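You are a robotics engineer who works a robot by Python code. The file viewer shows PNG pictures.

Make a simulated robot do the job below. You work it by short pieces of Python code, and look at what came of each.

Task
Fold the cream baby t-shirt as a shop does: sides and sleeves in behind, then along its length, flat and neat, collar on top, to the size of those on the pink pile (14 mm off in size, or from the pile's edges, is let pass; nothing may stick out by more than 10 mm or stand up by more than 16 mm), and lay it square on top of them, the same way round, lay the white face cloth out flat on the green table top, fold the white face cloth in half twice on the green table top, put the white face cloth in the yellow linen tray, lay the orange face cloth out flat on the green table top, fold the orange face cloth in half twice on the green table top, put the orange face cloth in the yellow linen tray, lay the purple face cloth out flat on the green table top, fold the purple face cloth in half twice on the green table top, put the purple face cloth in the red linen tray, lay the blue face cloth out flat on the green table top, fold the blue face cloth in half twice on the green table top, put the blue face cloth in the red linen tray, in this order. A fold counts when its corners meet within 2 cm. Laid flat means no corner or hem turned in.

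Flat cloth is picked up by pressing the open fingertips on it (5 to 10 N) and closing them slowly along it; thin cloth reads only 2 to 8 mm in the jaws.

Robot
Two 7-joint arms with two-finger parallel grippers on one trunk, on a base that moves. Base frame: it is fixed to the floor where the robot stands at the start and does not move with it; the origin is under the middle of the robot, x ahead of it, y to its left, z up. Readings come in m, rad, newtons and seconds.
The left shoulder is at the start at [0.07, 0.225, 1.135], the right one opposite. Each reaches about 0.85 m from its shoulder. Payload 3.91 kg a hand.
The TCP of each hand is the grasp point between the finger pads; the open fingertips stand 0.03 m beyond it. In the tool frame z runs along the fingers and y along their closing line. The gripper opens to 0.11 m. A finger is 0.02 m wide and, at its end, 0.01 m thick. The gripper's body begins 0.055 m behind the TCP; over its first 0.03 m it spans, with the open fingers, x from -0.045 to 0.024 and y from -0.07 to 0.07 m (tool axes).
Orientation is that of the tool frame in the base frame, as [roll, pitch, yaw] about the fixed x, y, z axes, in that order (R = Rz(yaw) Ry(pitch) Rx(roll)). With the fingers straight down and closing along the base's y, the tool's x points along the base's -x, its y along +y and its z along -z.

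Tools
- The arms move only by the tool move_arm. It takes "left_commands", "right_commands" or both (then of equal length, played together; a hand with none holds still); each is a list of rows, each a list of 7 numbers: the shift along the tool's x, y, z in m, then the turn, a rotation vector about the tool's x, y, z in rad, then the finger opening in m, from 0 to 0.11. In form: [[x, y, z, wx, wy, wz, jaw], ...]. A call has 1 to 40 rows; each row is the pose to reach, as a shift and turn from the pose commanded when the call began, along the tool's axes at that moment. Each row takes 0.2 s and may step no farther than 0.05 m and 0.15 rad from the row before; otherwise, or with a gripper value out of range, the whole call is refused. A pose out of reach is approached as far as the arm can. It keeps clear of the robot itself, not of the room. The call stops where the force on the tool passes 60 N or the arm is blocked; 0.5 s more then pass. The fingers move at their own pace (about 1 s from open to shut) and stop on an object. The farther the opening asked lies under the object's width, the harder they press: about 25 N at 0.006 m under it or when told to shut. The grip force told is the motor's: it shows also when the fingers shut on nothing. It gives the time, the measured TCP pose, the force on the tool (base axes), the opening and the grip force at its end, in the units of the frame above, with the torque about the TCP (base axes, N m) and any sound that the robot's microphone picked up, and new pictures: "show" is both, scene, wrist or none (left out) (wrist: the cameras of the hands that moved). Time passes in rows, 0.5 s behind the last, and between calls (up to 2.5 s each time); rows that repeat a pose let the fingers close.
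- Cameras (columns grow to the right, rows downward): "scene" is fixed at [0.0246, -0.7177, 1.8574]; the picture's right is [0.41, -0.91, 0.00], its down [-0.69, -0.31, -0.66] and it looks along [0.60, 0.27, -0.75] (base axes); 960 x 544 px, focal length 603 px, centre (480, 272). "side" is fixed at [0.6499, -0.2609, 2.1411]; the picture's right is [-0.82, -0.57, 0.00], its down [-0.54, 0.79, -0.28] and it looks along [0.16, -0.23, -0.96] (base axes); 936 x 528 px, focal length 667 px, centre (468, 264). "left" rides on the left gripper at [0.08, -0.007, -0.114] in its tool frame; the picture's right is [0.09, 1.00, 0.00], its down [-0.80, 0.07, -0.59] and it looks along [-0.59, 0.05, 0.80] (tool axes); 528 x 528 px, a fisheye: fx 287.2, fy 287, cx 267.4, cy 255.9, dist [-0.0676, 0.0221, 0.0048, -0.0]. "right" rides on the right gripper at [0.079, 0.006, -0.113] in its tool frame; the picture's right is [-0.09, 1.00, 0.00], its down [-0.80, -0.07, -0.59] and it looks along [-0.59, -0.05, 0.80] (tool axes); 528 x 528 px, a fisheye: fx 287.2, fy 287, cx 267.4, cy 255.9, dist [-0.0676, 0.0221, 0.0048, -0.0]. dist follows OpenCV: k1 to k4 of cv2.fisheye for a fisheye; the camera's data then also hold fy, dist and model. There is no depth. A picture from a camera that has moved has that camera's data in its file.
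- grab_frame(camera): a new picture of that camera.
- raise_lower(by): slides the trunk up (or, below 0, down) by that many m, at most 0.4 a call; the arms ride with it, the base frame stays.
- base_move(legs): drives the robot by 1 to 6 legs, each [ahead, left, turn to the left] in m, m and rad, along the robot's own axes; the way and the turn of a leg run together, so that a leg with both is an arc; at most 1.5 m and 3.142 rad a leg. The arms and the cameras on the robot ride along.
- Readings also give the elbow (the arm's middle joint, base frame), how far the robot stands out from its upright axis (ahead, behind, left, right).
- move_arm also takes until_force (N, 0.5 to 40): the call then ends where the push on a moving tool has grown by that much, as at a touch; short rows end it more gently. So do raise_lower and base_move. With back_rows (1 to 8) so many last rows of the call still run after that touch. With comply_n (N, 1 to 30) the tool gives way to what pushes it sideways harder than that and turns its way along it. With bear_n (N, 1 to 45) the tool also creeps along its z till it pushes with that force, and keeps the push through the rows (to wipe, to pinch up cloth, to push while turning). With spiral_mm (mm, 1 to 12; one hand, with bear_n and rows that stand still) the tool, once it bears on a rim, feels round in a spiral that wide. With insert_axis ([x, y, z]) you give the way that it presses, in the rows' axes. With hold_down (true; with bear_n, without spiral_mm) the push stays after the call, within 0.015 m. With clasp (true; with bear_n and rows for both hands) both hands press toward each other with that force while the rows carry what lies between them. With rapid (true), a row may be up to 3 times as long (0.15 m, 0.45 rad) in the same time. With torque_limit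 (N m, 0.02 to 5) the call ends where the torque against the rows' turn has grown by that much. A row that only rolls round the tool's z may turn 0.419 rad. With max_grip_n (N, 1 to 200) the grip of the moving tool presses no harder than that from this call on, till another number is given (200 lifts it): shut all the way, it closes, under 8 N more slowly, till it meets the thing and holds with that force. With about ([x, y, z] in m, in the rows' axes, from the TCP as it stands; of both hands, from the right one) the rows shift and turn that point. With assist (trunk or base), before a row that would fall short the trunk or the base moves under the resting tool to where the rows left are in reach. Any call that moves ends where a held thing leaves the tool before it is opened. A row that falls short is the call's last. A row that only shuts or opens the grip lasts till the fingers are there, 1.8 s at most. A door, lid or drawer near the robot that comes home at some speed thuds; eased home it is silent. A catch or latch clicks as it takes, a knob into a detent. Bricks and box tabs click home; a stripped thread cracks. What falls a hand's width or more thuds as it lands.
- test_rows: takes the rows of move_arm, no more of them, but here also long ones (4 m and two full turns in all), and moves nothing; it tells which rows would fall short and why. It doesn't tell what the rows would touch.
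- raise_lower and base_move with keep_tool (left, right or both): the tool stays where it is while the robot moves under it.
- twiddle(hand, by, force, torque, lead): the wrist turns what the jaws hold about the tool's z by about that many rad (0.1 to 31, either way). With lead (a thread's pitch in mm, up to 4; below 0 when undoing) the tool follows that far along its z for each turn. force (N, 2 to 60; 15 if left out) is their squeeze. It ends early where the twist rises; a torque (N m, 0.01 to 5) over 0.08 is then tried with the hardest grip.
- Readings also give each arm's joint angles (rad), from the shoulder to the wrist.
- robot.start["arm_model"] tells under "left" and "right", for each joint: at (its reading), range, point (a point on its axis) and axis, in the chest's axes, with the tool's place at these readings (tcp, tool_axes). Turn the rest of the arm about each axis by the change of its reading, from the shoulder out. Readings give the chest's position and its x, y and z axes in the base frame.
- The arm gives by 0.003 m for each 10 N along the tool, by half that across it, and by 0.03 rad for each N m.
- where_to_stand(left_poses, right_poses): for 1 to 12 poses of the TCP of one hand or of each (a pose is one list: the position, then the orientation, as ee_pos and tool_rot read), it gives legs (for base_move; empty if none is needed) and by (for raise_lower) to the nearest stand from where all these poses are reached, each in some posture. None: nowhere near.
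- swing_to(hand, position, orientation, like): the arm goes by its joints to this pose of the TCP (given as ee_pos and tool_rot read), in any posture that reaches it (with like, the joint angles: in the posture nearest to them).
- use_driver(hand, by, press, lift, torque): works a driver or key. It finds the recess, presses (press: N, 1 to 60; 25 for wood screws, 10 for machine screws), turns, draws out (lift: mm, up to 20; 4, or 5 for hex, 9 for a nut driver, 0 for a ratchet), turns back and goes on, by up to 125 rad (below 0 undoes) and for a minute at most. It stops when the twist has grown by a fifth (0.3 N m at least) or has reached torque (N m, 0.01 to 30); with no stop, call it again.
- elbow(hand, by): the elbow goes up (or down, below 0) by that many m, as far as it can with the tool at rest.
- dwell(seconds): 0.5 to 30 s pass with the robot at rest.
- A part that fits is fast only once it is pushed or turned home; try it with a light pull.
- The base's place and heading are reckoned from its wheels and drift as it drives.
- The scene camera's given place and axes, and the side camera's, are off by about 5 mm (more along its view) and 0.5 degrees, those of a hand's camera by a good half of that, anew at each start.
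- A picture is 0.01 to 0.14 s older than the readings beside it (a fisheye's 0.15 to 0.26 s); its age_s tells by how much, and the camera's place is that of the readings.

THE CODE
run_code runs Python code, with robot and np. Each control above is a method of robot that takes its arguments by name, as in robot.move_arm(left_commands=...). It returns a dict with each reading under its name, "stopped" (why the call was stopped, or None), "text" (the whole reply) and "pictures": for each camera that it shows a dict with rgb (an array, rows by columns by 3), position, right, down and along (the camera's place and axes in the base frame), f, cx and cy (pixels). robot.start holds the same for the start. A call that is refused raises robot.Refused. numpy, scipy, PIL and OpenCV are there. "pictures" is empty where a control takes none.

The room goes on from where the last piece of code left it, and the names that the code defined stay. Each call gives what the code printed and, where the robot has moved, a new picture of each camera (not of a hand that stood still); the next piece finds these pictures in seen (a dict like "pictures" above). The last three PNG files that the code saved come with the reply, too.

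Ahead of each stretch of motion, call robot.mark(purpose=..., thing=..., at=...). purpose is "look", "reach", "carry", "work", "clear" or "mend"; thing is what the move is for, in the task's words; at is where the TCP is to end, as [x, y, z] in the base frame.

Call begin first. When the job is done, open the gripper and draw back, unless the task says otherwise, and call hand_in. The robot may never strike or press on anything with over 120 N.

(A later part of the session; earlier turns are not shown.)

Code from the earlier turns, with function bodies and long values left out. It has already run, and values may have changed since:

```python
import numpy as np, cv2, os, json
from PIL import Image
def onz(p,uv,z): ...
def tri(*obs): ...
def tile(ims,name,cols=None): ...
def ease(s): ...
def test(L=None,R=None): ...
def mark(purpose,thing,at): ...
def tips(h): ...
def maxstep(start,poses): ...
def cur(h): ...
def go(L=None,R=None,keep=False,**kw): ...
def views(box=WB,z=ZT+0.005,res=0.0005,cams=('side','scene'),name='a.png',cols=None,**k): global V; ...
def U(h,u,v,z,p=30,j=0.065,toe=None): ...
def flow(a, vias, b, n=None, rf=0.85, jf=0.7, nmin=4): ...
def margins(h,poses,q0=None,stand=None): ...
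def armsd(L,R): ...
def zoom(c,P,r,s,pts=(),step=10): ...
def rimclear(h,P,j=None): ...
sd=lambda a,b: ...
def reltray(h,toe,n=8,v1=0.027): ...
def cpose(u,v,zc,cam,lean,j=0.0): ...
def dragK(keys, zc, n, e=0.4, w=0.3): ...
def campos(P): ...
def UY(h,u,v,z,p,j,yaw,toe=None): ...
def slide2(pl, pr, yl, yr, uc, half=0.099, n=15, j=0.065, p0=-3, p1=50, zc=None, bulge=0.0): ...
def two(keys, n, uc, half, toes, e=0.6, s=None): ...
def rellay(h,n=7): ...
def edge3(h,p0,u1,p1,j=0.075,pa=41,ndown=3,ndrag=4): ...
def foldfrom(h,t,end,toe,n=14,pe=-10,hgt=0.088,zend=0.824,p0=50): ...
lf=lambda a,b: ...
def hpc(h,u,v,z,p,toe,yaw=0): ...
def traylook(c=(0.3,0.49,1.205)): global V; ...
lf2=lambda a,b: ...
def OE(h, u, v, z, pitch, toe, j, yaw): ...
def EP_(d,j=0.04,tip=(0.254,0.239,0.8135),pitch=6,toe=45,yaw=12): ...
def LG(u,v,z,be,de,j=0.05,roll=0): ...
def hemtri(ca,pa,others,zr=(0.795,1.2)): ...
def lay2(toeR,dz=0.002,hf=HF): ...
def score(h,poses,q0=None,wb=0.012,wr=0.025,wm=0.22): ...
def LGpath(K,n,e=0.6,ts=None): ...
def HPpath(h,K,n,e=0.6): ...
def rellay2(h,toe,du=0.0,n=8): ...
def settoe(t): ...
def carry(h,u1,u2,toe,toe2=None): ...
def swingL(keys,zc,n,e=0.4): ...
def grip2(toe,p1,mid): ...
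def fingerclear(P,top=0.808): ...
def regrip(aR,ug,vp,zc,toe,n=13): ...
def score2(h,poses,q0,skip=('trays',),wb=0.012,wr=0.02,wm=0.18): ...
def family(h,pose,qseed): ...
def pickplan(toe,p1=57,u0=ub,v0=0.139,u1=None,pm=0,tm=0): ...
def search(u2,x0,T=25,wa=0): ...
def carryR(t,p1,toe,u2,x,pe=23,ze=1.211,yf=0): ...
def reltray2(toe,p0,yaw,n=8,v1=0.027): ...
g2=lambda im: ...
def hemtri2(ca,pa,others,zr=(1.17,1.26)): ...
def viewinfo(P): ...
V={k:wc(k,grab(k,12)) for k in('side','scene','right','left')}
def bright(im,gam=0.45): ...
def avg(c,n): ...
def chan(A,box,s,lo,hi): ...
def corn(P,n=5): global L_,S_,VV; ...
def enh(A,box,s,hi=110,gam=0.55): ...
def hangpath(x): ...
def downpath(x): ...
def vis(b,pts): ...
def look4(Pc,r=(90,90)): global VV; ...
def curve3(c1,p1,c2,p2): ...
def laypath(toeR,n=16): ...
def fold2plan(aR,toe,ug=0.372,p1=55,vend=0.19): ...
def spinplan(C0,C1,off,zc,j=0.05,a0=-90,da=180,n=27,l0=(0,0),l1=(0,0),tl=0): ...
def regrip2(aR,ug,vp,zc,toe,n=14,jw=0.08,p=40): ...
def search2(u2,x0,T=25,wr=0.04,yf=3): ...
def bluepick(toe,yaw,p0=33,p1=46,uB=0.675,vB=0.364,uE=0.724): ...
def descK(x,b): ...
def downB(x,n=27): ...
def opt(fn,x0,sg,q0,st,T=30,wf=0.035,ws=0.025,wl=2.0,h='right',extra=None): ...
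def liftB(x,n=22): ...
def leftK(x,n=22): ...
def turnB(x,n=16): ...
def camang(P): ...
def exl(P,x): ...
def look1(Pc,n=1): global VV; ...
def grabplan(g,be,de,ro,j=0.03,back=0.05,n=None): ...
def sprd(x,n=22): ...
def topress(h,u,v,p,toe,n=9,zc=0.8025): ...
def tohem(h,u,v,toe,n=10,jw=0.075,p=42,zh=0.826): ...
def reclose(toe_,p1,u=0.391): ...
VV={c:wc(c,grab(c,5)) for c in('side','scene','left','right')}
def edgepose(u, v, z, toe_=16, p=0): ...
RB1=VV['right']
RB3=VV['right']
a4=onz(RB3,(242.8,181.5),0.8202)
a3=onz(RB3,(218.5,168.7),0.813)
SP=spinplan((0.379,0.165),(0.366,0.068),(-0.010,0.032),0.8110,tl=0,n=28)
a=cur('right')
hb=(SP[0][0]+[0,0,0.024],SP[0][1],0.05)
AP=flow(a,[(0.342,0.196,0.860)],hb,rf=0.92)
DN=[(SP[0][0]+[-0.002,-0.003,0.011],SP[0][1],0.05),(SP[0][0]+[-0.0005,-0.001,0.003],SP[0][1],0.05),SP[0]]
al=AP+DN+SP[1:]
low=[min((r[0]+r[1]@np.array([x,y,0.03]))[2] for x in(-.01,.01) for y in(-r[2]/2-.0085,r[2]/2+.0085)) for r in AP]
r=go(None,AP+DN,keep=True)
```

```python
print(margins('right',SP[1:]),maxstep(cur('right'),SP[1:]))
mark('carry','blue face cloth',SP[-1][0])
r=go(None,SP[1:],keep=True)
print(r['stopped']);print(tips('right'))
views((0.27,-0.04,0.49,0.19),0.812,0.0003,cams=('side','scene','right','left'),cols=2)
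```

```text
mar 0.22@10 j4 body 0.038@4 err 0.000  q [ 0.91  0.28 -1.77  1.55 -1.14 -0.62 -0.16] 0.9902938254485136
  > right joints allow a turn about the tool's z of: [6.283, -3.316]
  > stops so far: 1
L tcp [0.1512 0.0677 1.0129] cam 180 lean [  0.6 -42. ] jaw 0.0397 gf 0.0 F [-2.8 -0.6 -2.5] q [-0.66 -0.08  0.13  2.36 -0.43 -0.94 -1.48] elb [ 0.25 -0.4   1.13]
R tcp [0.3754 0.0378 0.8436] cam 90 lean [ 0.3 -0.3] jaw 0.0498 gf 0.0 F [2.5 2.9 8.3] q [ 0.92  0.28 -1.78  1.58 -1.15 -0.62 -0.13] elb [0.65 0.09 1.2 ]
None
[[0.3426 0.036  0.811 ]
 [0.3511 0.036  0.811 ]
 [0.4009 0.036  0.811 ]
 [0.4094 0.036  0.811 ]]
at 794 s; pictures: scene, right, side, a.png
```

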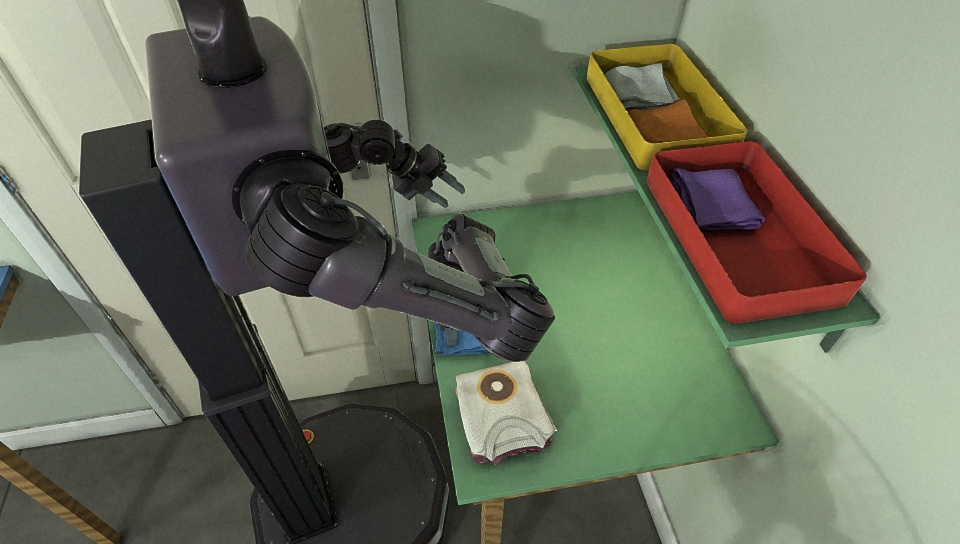

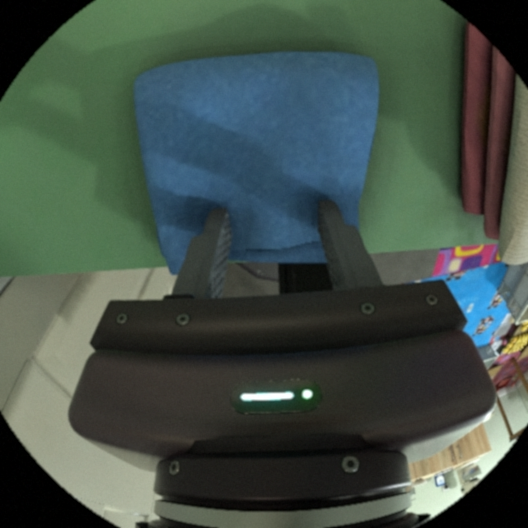

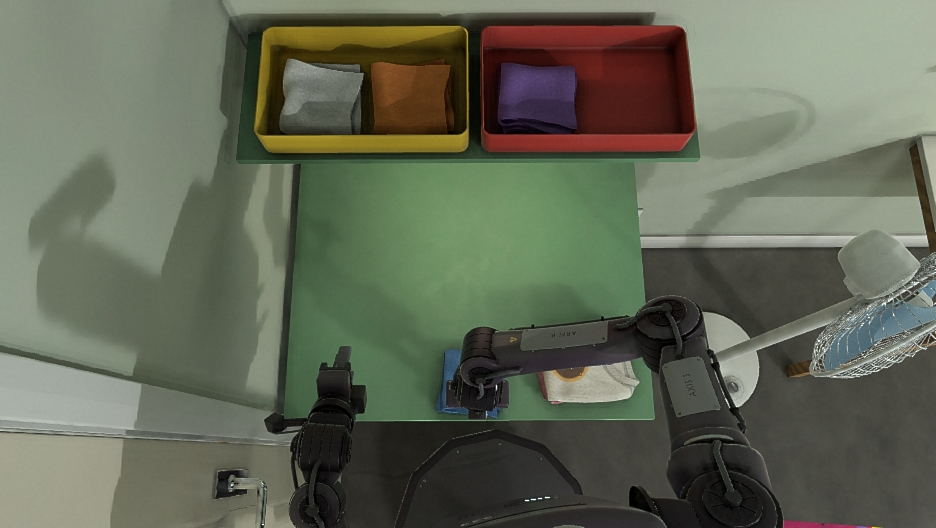

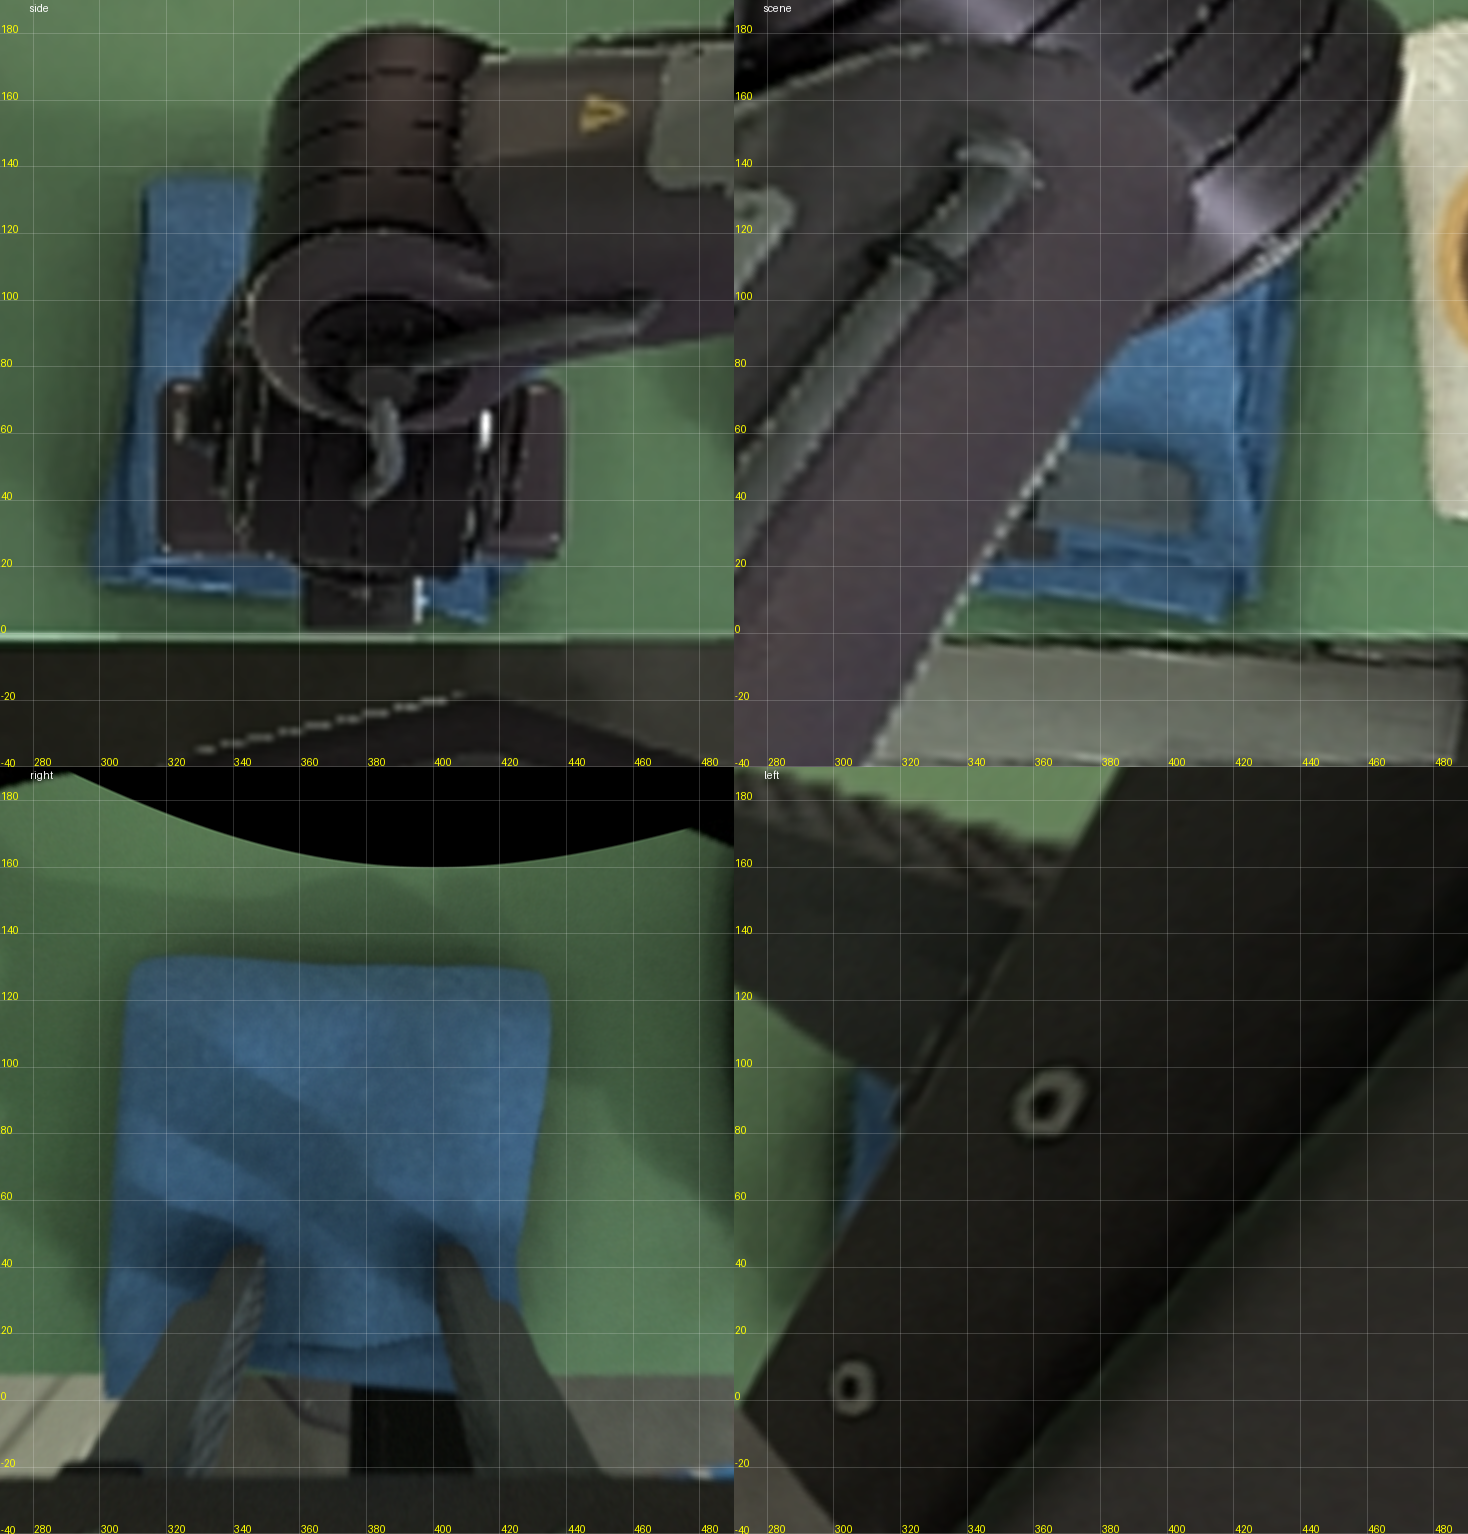

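```python
toe=28;zc=0.8122+0.01*np.sin(np.radians(toe))
A,A2=regrip2(cur('right'),0.376,0.043,zc,toe,n=15)
print(maxstep(cur('right'),A2),margins('right',A2))
low=[min((r[0]+r[1]@np.array([x,y,0.03]))[2] for x in(-.01,.01) for y in(-r[2]/2-.0085,r[2]/2+.0085)) for r in A];print(np.round(low,3))
for r_ in A:print(np.round(r_[0]+r_[1]@np.array([0,r_[2]/2,0.03]),3),np.round(r_[0]+r_[1]@np.array([0,-r_[2]/2,0.03]),3))
print(armsd([cur('left')]*len(A2),A2).min())
```

```text
1.0061851926042096 mar 0.29@0 j4 body 0.037@8 err 0.000 pile 0.046 q [ 0.47  0.51 -2.14  1.67  0.99 -0.72 -0.26]
[0.822 0.829 0.833 0.835 0.836 0.835 0.833 0.828 0.821 0.813 0.804 0.796 0.788 0.779 0.77 ]
[0.401 0.036 0.822] [0.351 0.036 0.822]
[0.401 0.032 0.83 ] [0.352 0.035 0.832]
[0.401 0.027 0.834] [0.352 0.035 0.839]
[0.402 0.021 0.837] [0.354 0.034 0.845]
[0.406 0.014 0.838] [0.356 0.032 0.851]
[0.408 0.005 0.838] [0.358 0.03  0.856]
[ 0.409 -0.004  0.836] [0.361 0.029 0.86 ]
[ 0.408 -0.012  0.832] [0.363 0.028 0.862]
[ 0.405 -0.019  0.826] [0.365 0.028 0.862]
[ 0.4   -0.024  0.819] [0.367 0.029 0.86 ]
[ 0.395 -0.028  0.811] [0.369 0.031 0.857]
[ 0.387 -0.028  0.804] [0.371 0.033 0.853]
[ 0.381 -0.026  0.796] [0.372 0.036 0.847]
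[ 0.375 -0.022  0.788] [0.374 0.039 0.84 ]
[ 0.376 -0.018  0.779] [0.376 0.043 0.831]
0.134
at 794 s; pictures: none, as the robot has not moved
```

```python
mark('reach','blue face cloth',A2[12][0])
r=go(None,A2[:13])
print(r['stopped']);print(tips('right'))
views((0.27,-0.04,0.49,0.19),0.812,0.0003,cams=('side','scene','right','left'),cols=2)
Image.fromarray(V['right']['rgb']).resize((1584,1584),Image.BICUBIC).save('b.png')
```

```text
> right joints allow a turn about the tool's z of: [4.538, -2.967]
  > stops so far: 1
L tcp [0.1517 0.0676 1.0132] cam 180 lean [  0.6 -42. ] jaw 0.0397 gf 0.0 F [-2.9 -1.  -2.5] q [-0.66 -0.08  0.13  2.36 -0.43 -0.94 -1.48] elb [ 0.25 -0.4   1.13]
R tcp [ 0.3914 -0.0109  0.8428] cam 23 lean [ 28.6 -31.4] jaw 0.0800 gf 0.1 F [0.3 1.  0.9] q [ 0.51  0.56 -2.14  1.78  0.95 -0.76 -0.36] elb [ 0.75 -0.    1.14]
None
[[ 0.372   0.0419  0.8524]
 [ 0.3729  0.0354  0.847 ]
 [ 0.3812 -0.0259  0.7962]
 [ 0.3821 -0.0324  0.7908]]
at 798 s; pictures: scene, right, side, a.png, b.png
```

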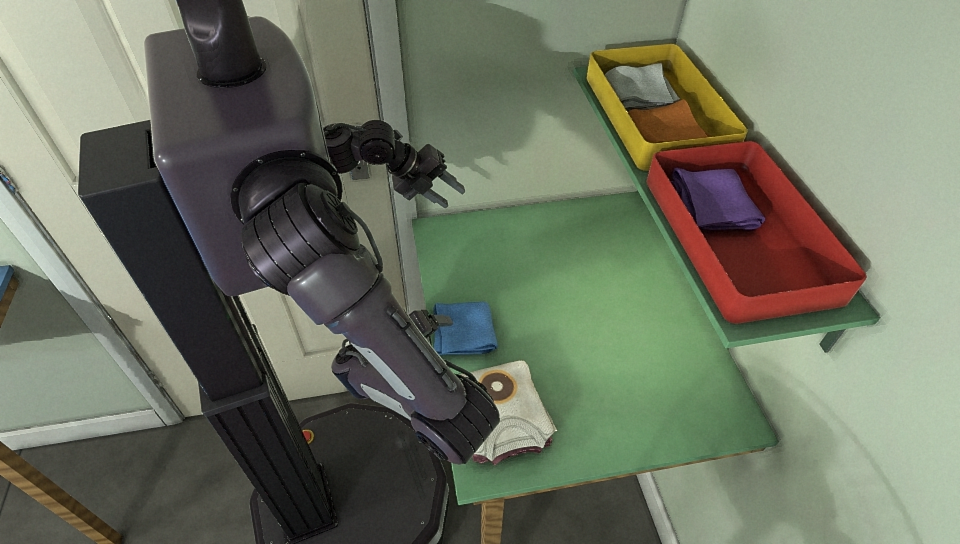

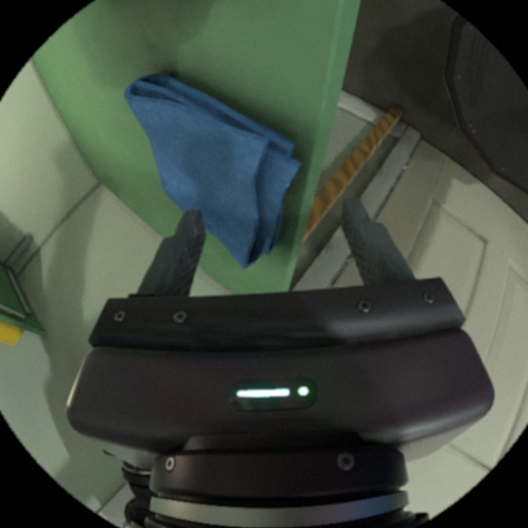

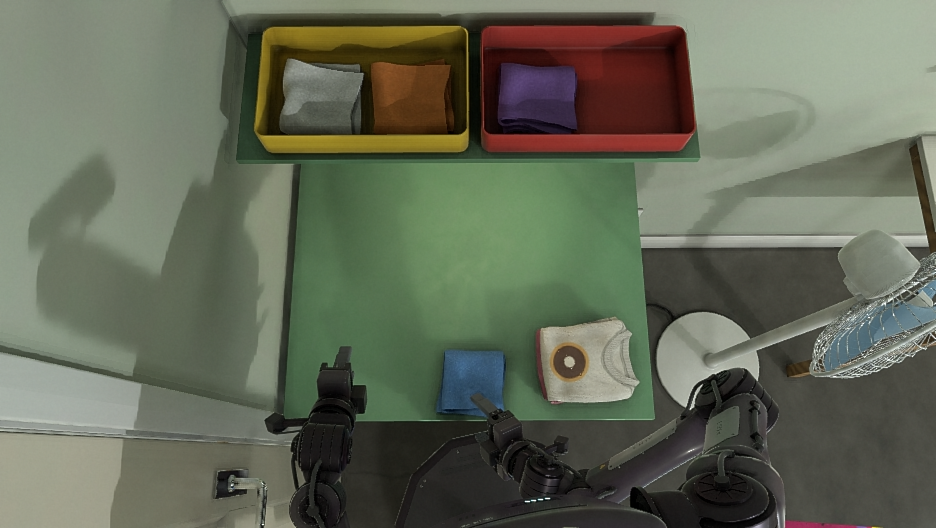

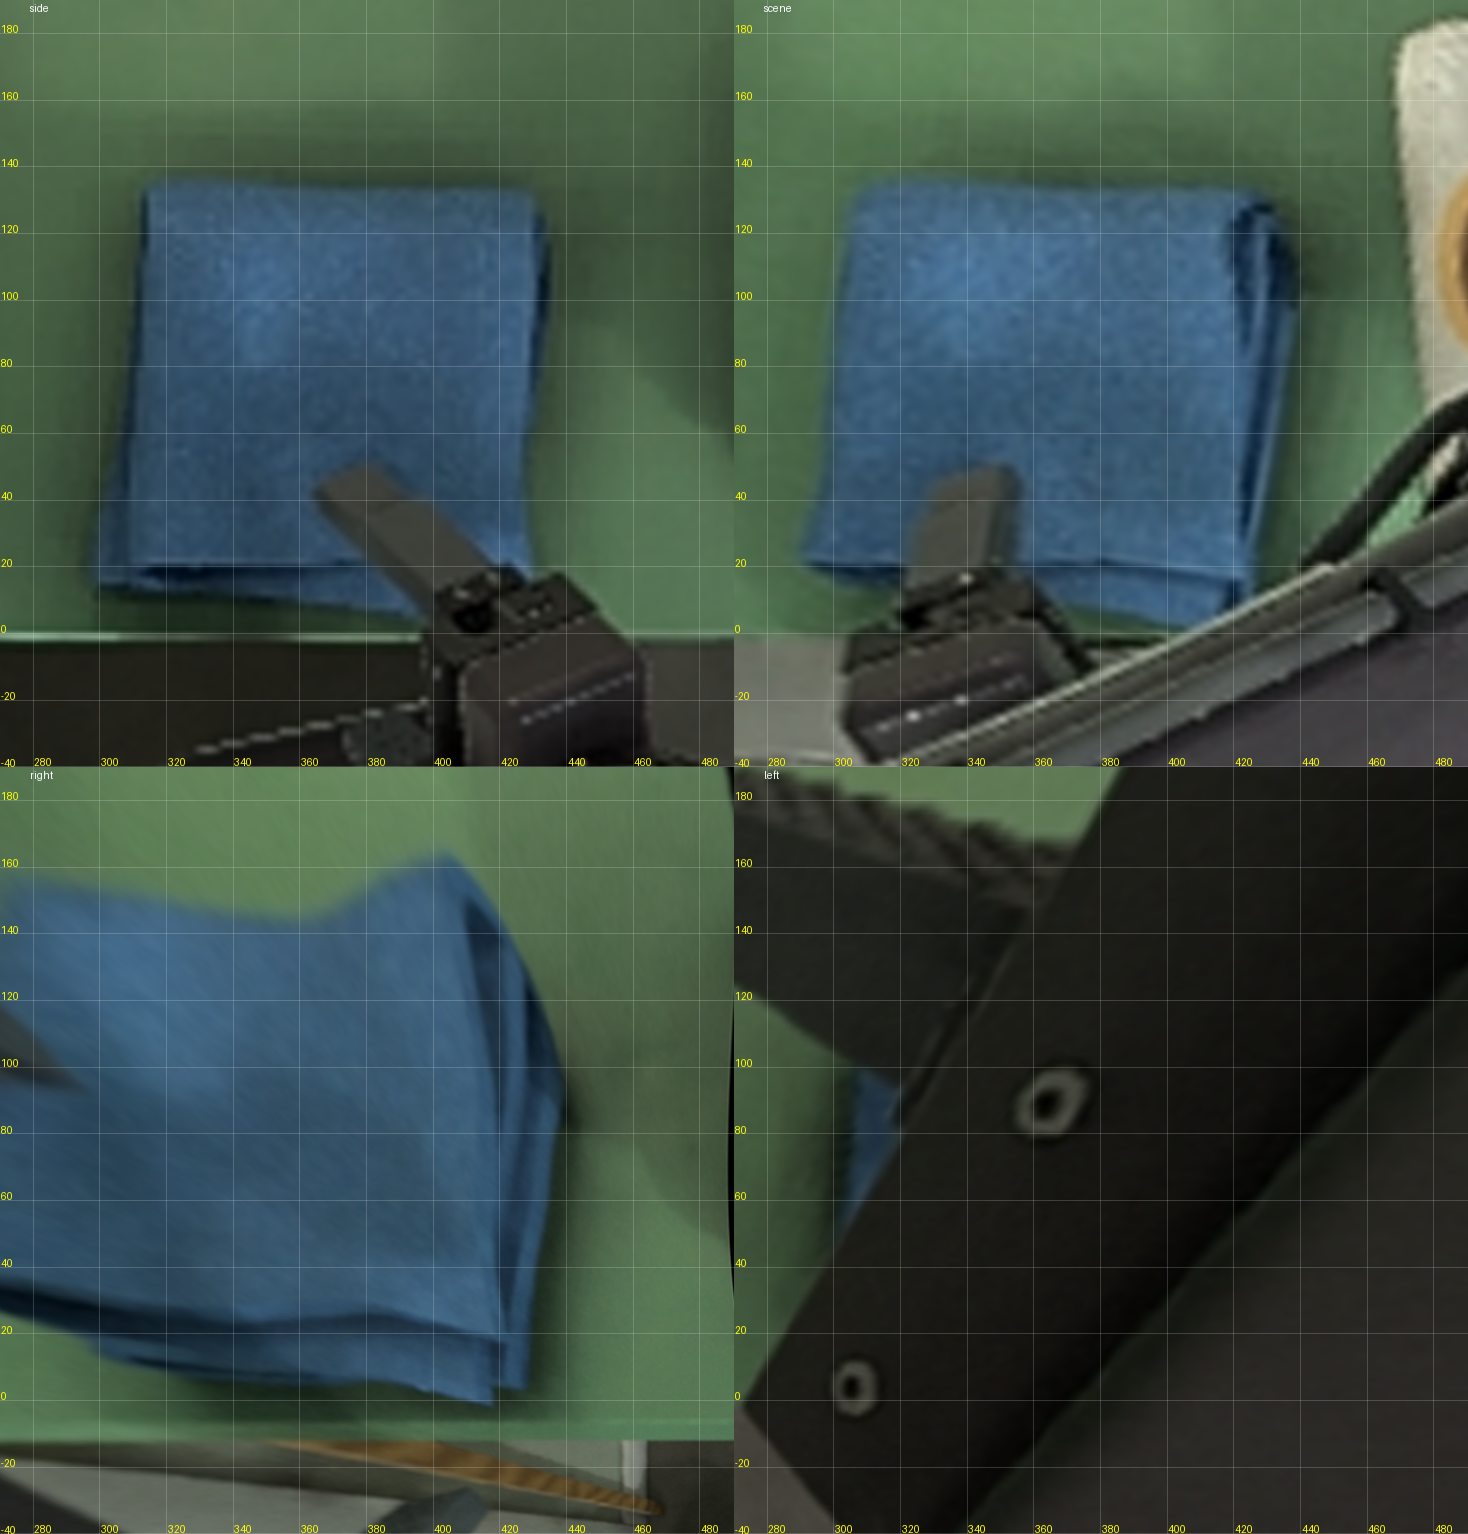

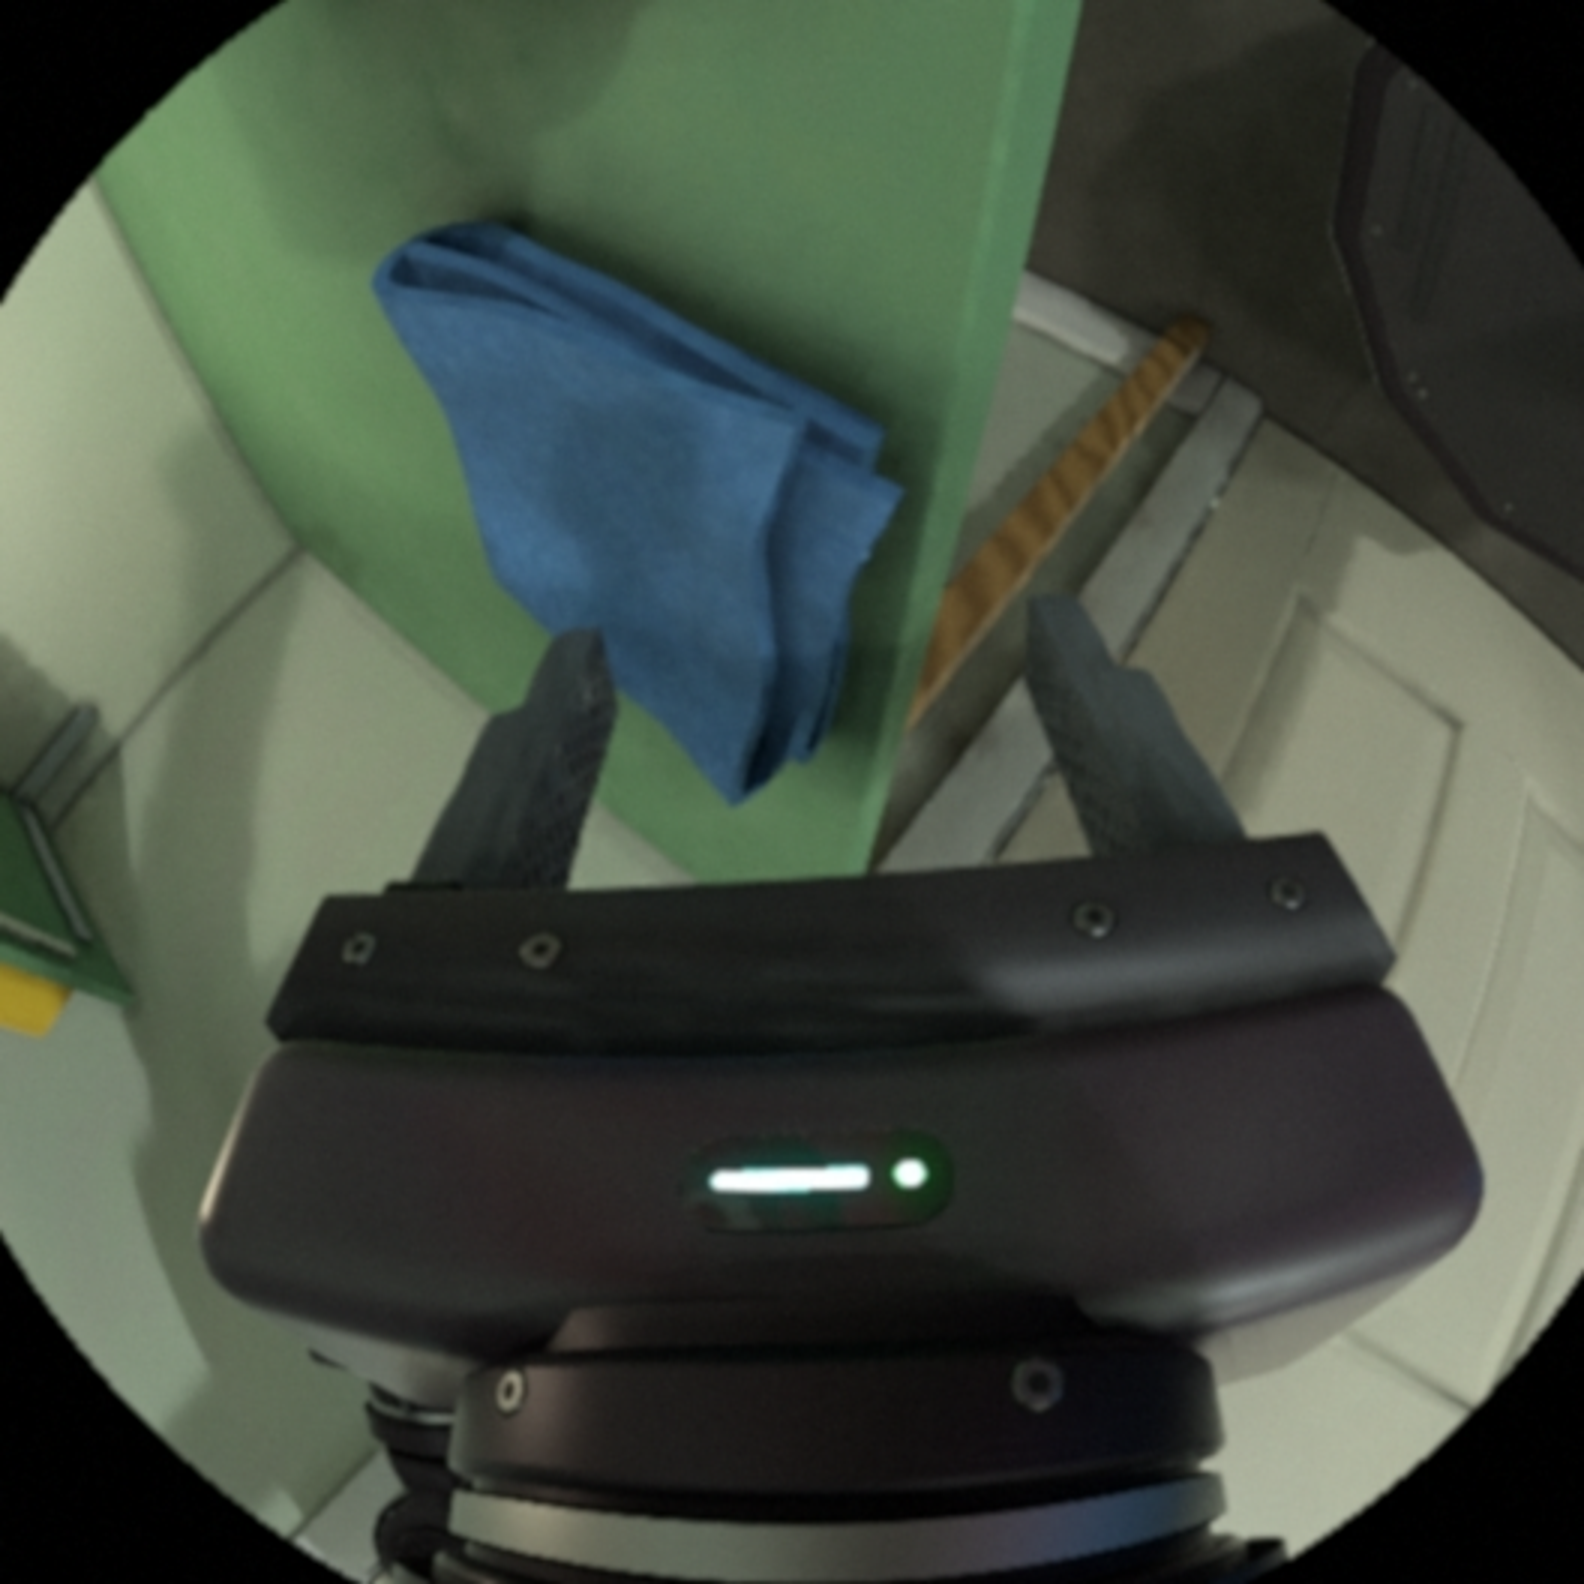

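```python
RE0=V['right'];SE0=V['side'];CE0=V['scene']
ug=0.369;vl=0.048;p1a=50
D1=[U('right',0.373,0.042,0.839,39.6,0.08,toe),U('right',0.372,0.049,0.831,40,0.08,toe),U('right',ug+0.001,vl+0.002,zc+0.006,40,0.08,toe),U('right',ug,vl,zc,40,0.08,toe)]
Dg=[U('right',ug,vl-(vl-0.003)*s,zc-0.001,40+(p1a-40)*s,0.08-0.016*s,toe) for s in (.1,.27,.48,.69,.88,1)]
print(maxstep(cur('right'),D1+Dg),margins('right',D1+Dg))
def scoop(pe=0,jm=0.019,j0=0.064):
    js=list(np.linspace(j0,jm,6)[1:]);o=[];prev=[j0]+js
    for i in range(5):
        pp,R,_=U('right',ug,0.003,zc,p1a,js[i],toe);o.append((pp,R,prev[i]))
    n=8
    for i in range(1,n+1):
        s=i/n;s=0.3*ease(s)+0.7*s;p=p1a+(pe-p1a)*s
        o.append(U('right',ug,0.003,zc+0.001*s,p,jm,toe))
    return o
for pe in(10,0):
    S=scoop(pe);print(pe,maxstep(Dg[-1],S),margins('right',D1+Dg+S))
for r_ in S:print(np.round(r_[0]+r_[1]@np.array([0.01,r_[2]/2,0.03]),4),np.round(r_[0]+r_[1]@np.array([0.01,-r_[2]/2,0.03]),4),round(r_[2],3))
tile([bright(zoom(RE0,(0.42,0.01,0.81),45,14,step=10),0.6)],'a.png',1)
```

```text
0.7507879616047023 mar 0.19@9 j4 body 0.050@9 err 0.000 pile 0.040 q [ 0.3   0.35 -2.18  1.42  1.27 -0.63 -0.44]
10 0.710987920734298 mar 0.19@10 j4 body 0.050@9 err 0.000 pile 0.034 q [ 0.56  0.72 -1.77  1.89 -0.09 -0.7   0.49]
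0 0.8887349009178716 mar 0.19@10 j4 body 0.050@9 err 0.000 pile 0.025 q [ 0.59  0.72 -1.66  1.86 -0.4  -0.56  0.73]
[ 0.3778 -0.0316  0.7683] [0.3778 0.0095 0.8173] 0.064
[ 0.3778 -0.0259  0.7752] [0.3778 0.0095 0.8173] 0.055
[ 0.3778 -0.0201  0.7821] [0.3778 0.0095 0.8173] 0.046
[ 0.3778 -0.0143  0.789 ] [0.3778 0.0095 0.8173] 0.037
[ 0.3778 -0.0085  0.7959] [0.3778 0.0095 0.8173] 0.028
[ 0.3778 -0.0071  0.8002] [0.3778 0.0063 0.8137] 0.019
[ 0.3778 -0.0088  0.8015] [0.3778 0.0059 0.8135] 0.019
[ 0.3778 -0.0106  0.8032] [0.3778 0.0055 0.8133] 0.019
[ 0.3778 -0.0122  0.8051] [0.3778 0.005  0.8131] 0.019
[ 0.3778 -0.0136  0.8072] [0.3778 0.0044 0.8131] 0.019
[ 0.3778 -0.0147  0.8094] [0.3778 0.0039 0.8131] 0.019
[ 0.3778 -0.0155  0.8115] [0.3778 0.0034 0.8131] 0.019
[ 0.3778 -0.016   0.8132] [0.3778 0.003  0.8132] 0.019
at 798 s; pictures: a.png
```

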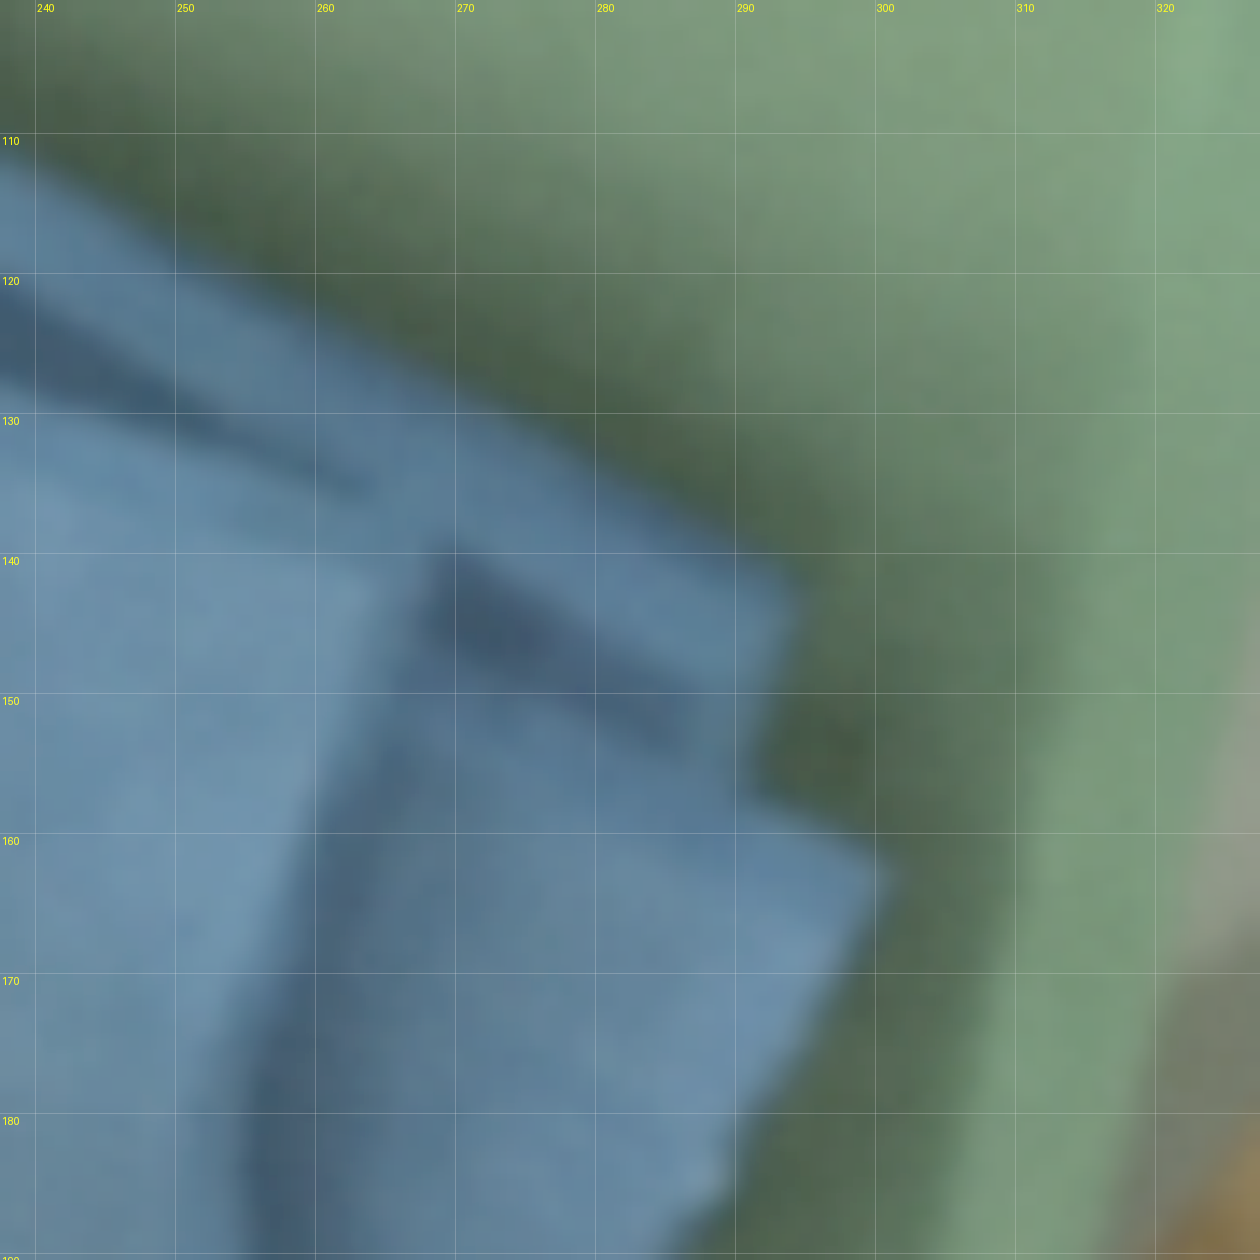

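```python
for z in(0.812,0.816,0.82):print('L4',onz(RE0,(267,140),z))
print('L3',onz(RE0,(300.5,163),0.811),'L1/2',onz(RE0,(294.5,142),0.803))
mark('reach','blue face cloth',Dg[-1][0])
r=go(None,D1+Dg,keep=True)
print(r['stopped']);print(tips('right'))
views((0.27,-0.08,0.49,0.12),0.812,0.0003,cams=('side','scene'),cols=2)
Image.fromarray(V['right']['rgb']).resize((1584,1584),Image.BICUBIC).save('b.png')
```

```text
L4 [0.4208 0.0182 0.812 ]
L4 [0.4251 0.0153 0.816 ]
L4 [0.4295 0.0123 0.82  ]
L3 [ 0.4163 -0.001   0.811 ] L1/2 [0.4191 0.0081 0.803 ]
  > right joints allow a turn about the tool's z of: [4.538, -2.618]
  > stops so far: 1
L tcp [0.1514 0.0677 1.0131] cam 180 lean [  0.6 -42. ] jaw 0.0397 gf 0.0 F [-2.8 -1.4 -2.5] q [-0.66 -0.08  0.13  2.36 -0.43 -0.94 -1.48] elb [ 0.25 -0.4   1.13]
R tcp [ 0.3822 -0.0377  0.8088] cam 22 lean [ 27.9 -42.5] jaw 0.0642 gf 0.7 F [1.1 0.8 1.1] q [ 0.25  0.37 -2.09  1.43  1.25 -0.58 -0.49] elb [ 0.71 -0.07  1.1 ]
None
[[ 0.369   0.0085  0.8225]
 [ 0.369   0.0031  0.816 ]
 [ 0.369  -0.0382  0.7668]
 [ 0.369  -0.0437  0.7603]]
at 800 s; pictures: scene, right, side, a.png, b.png
```

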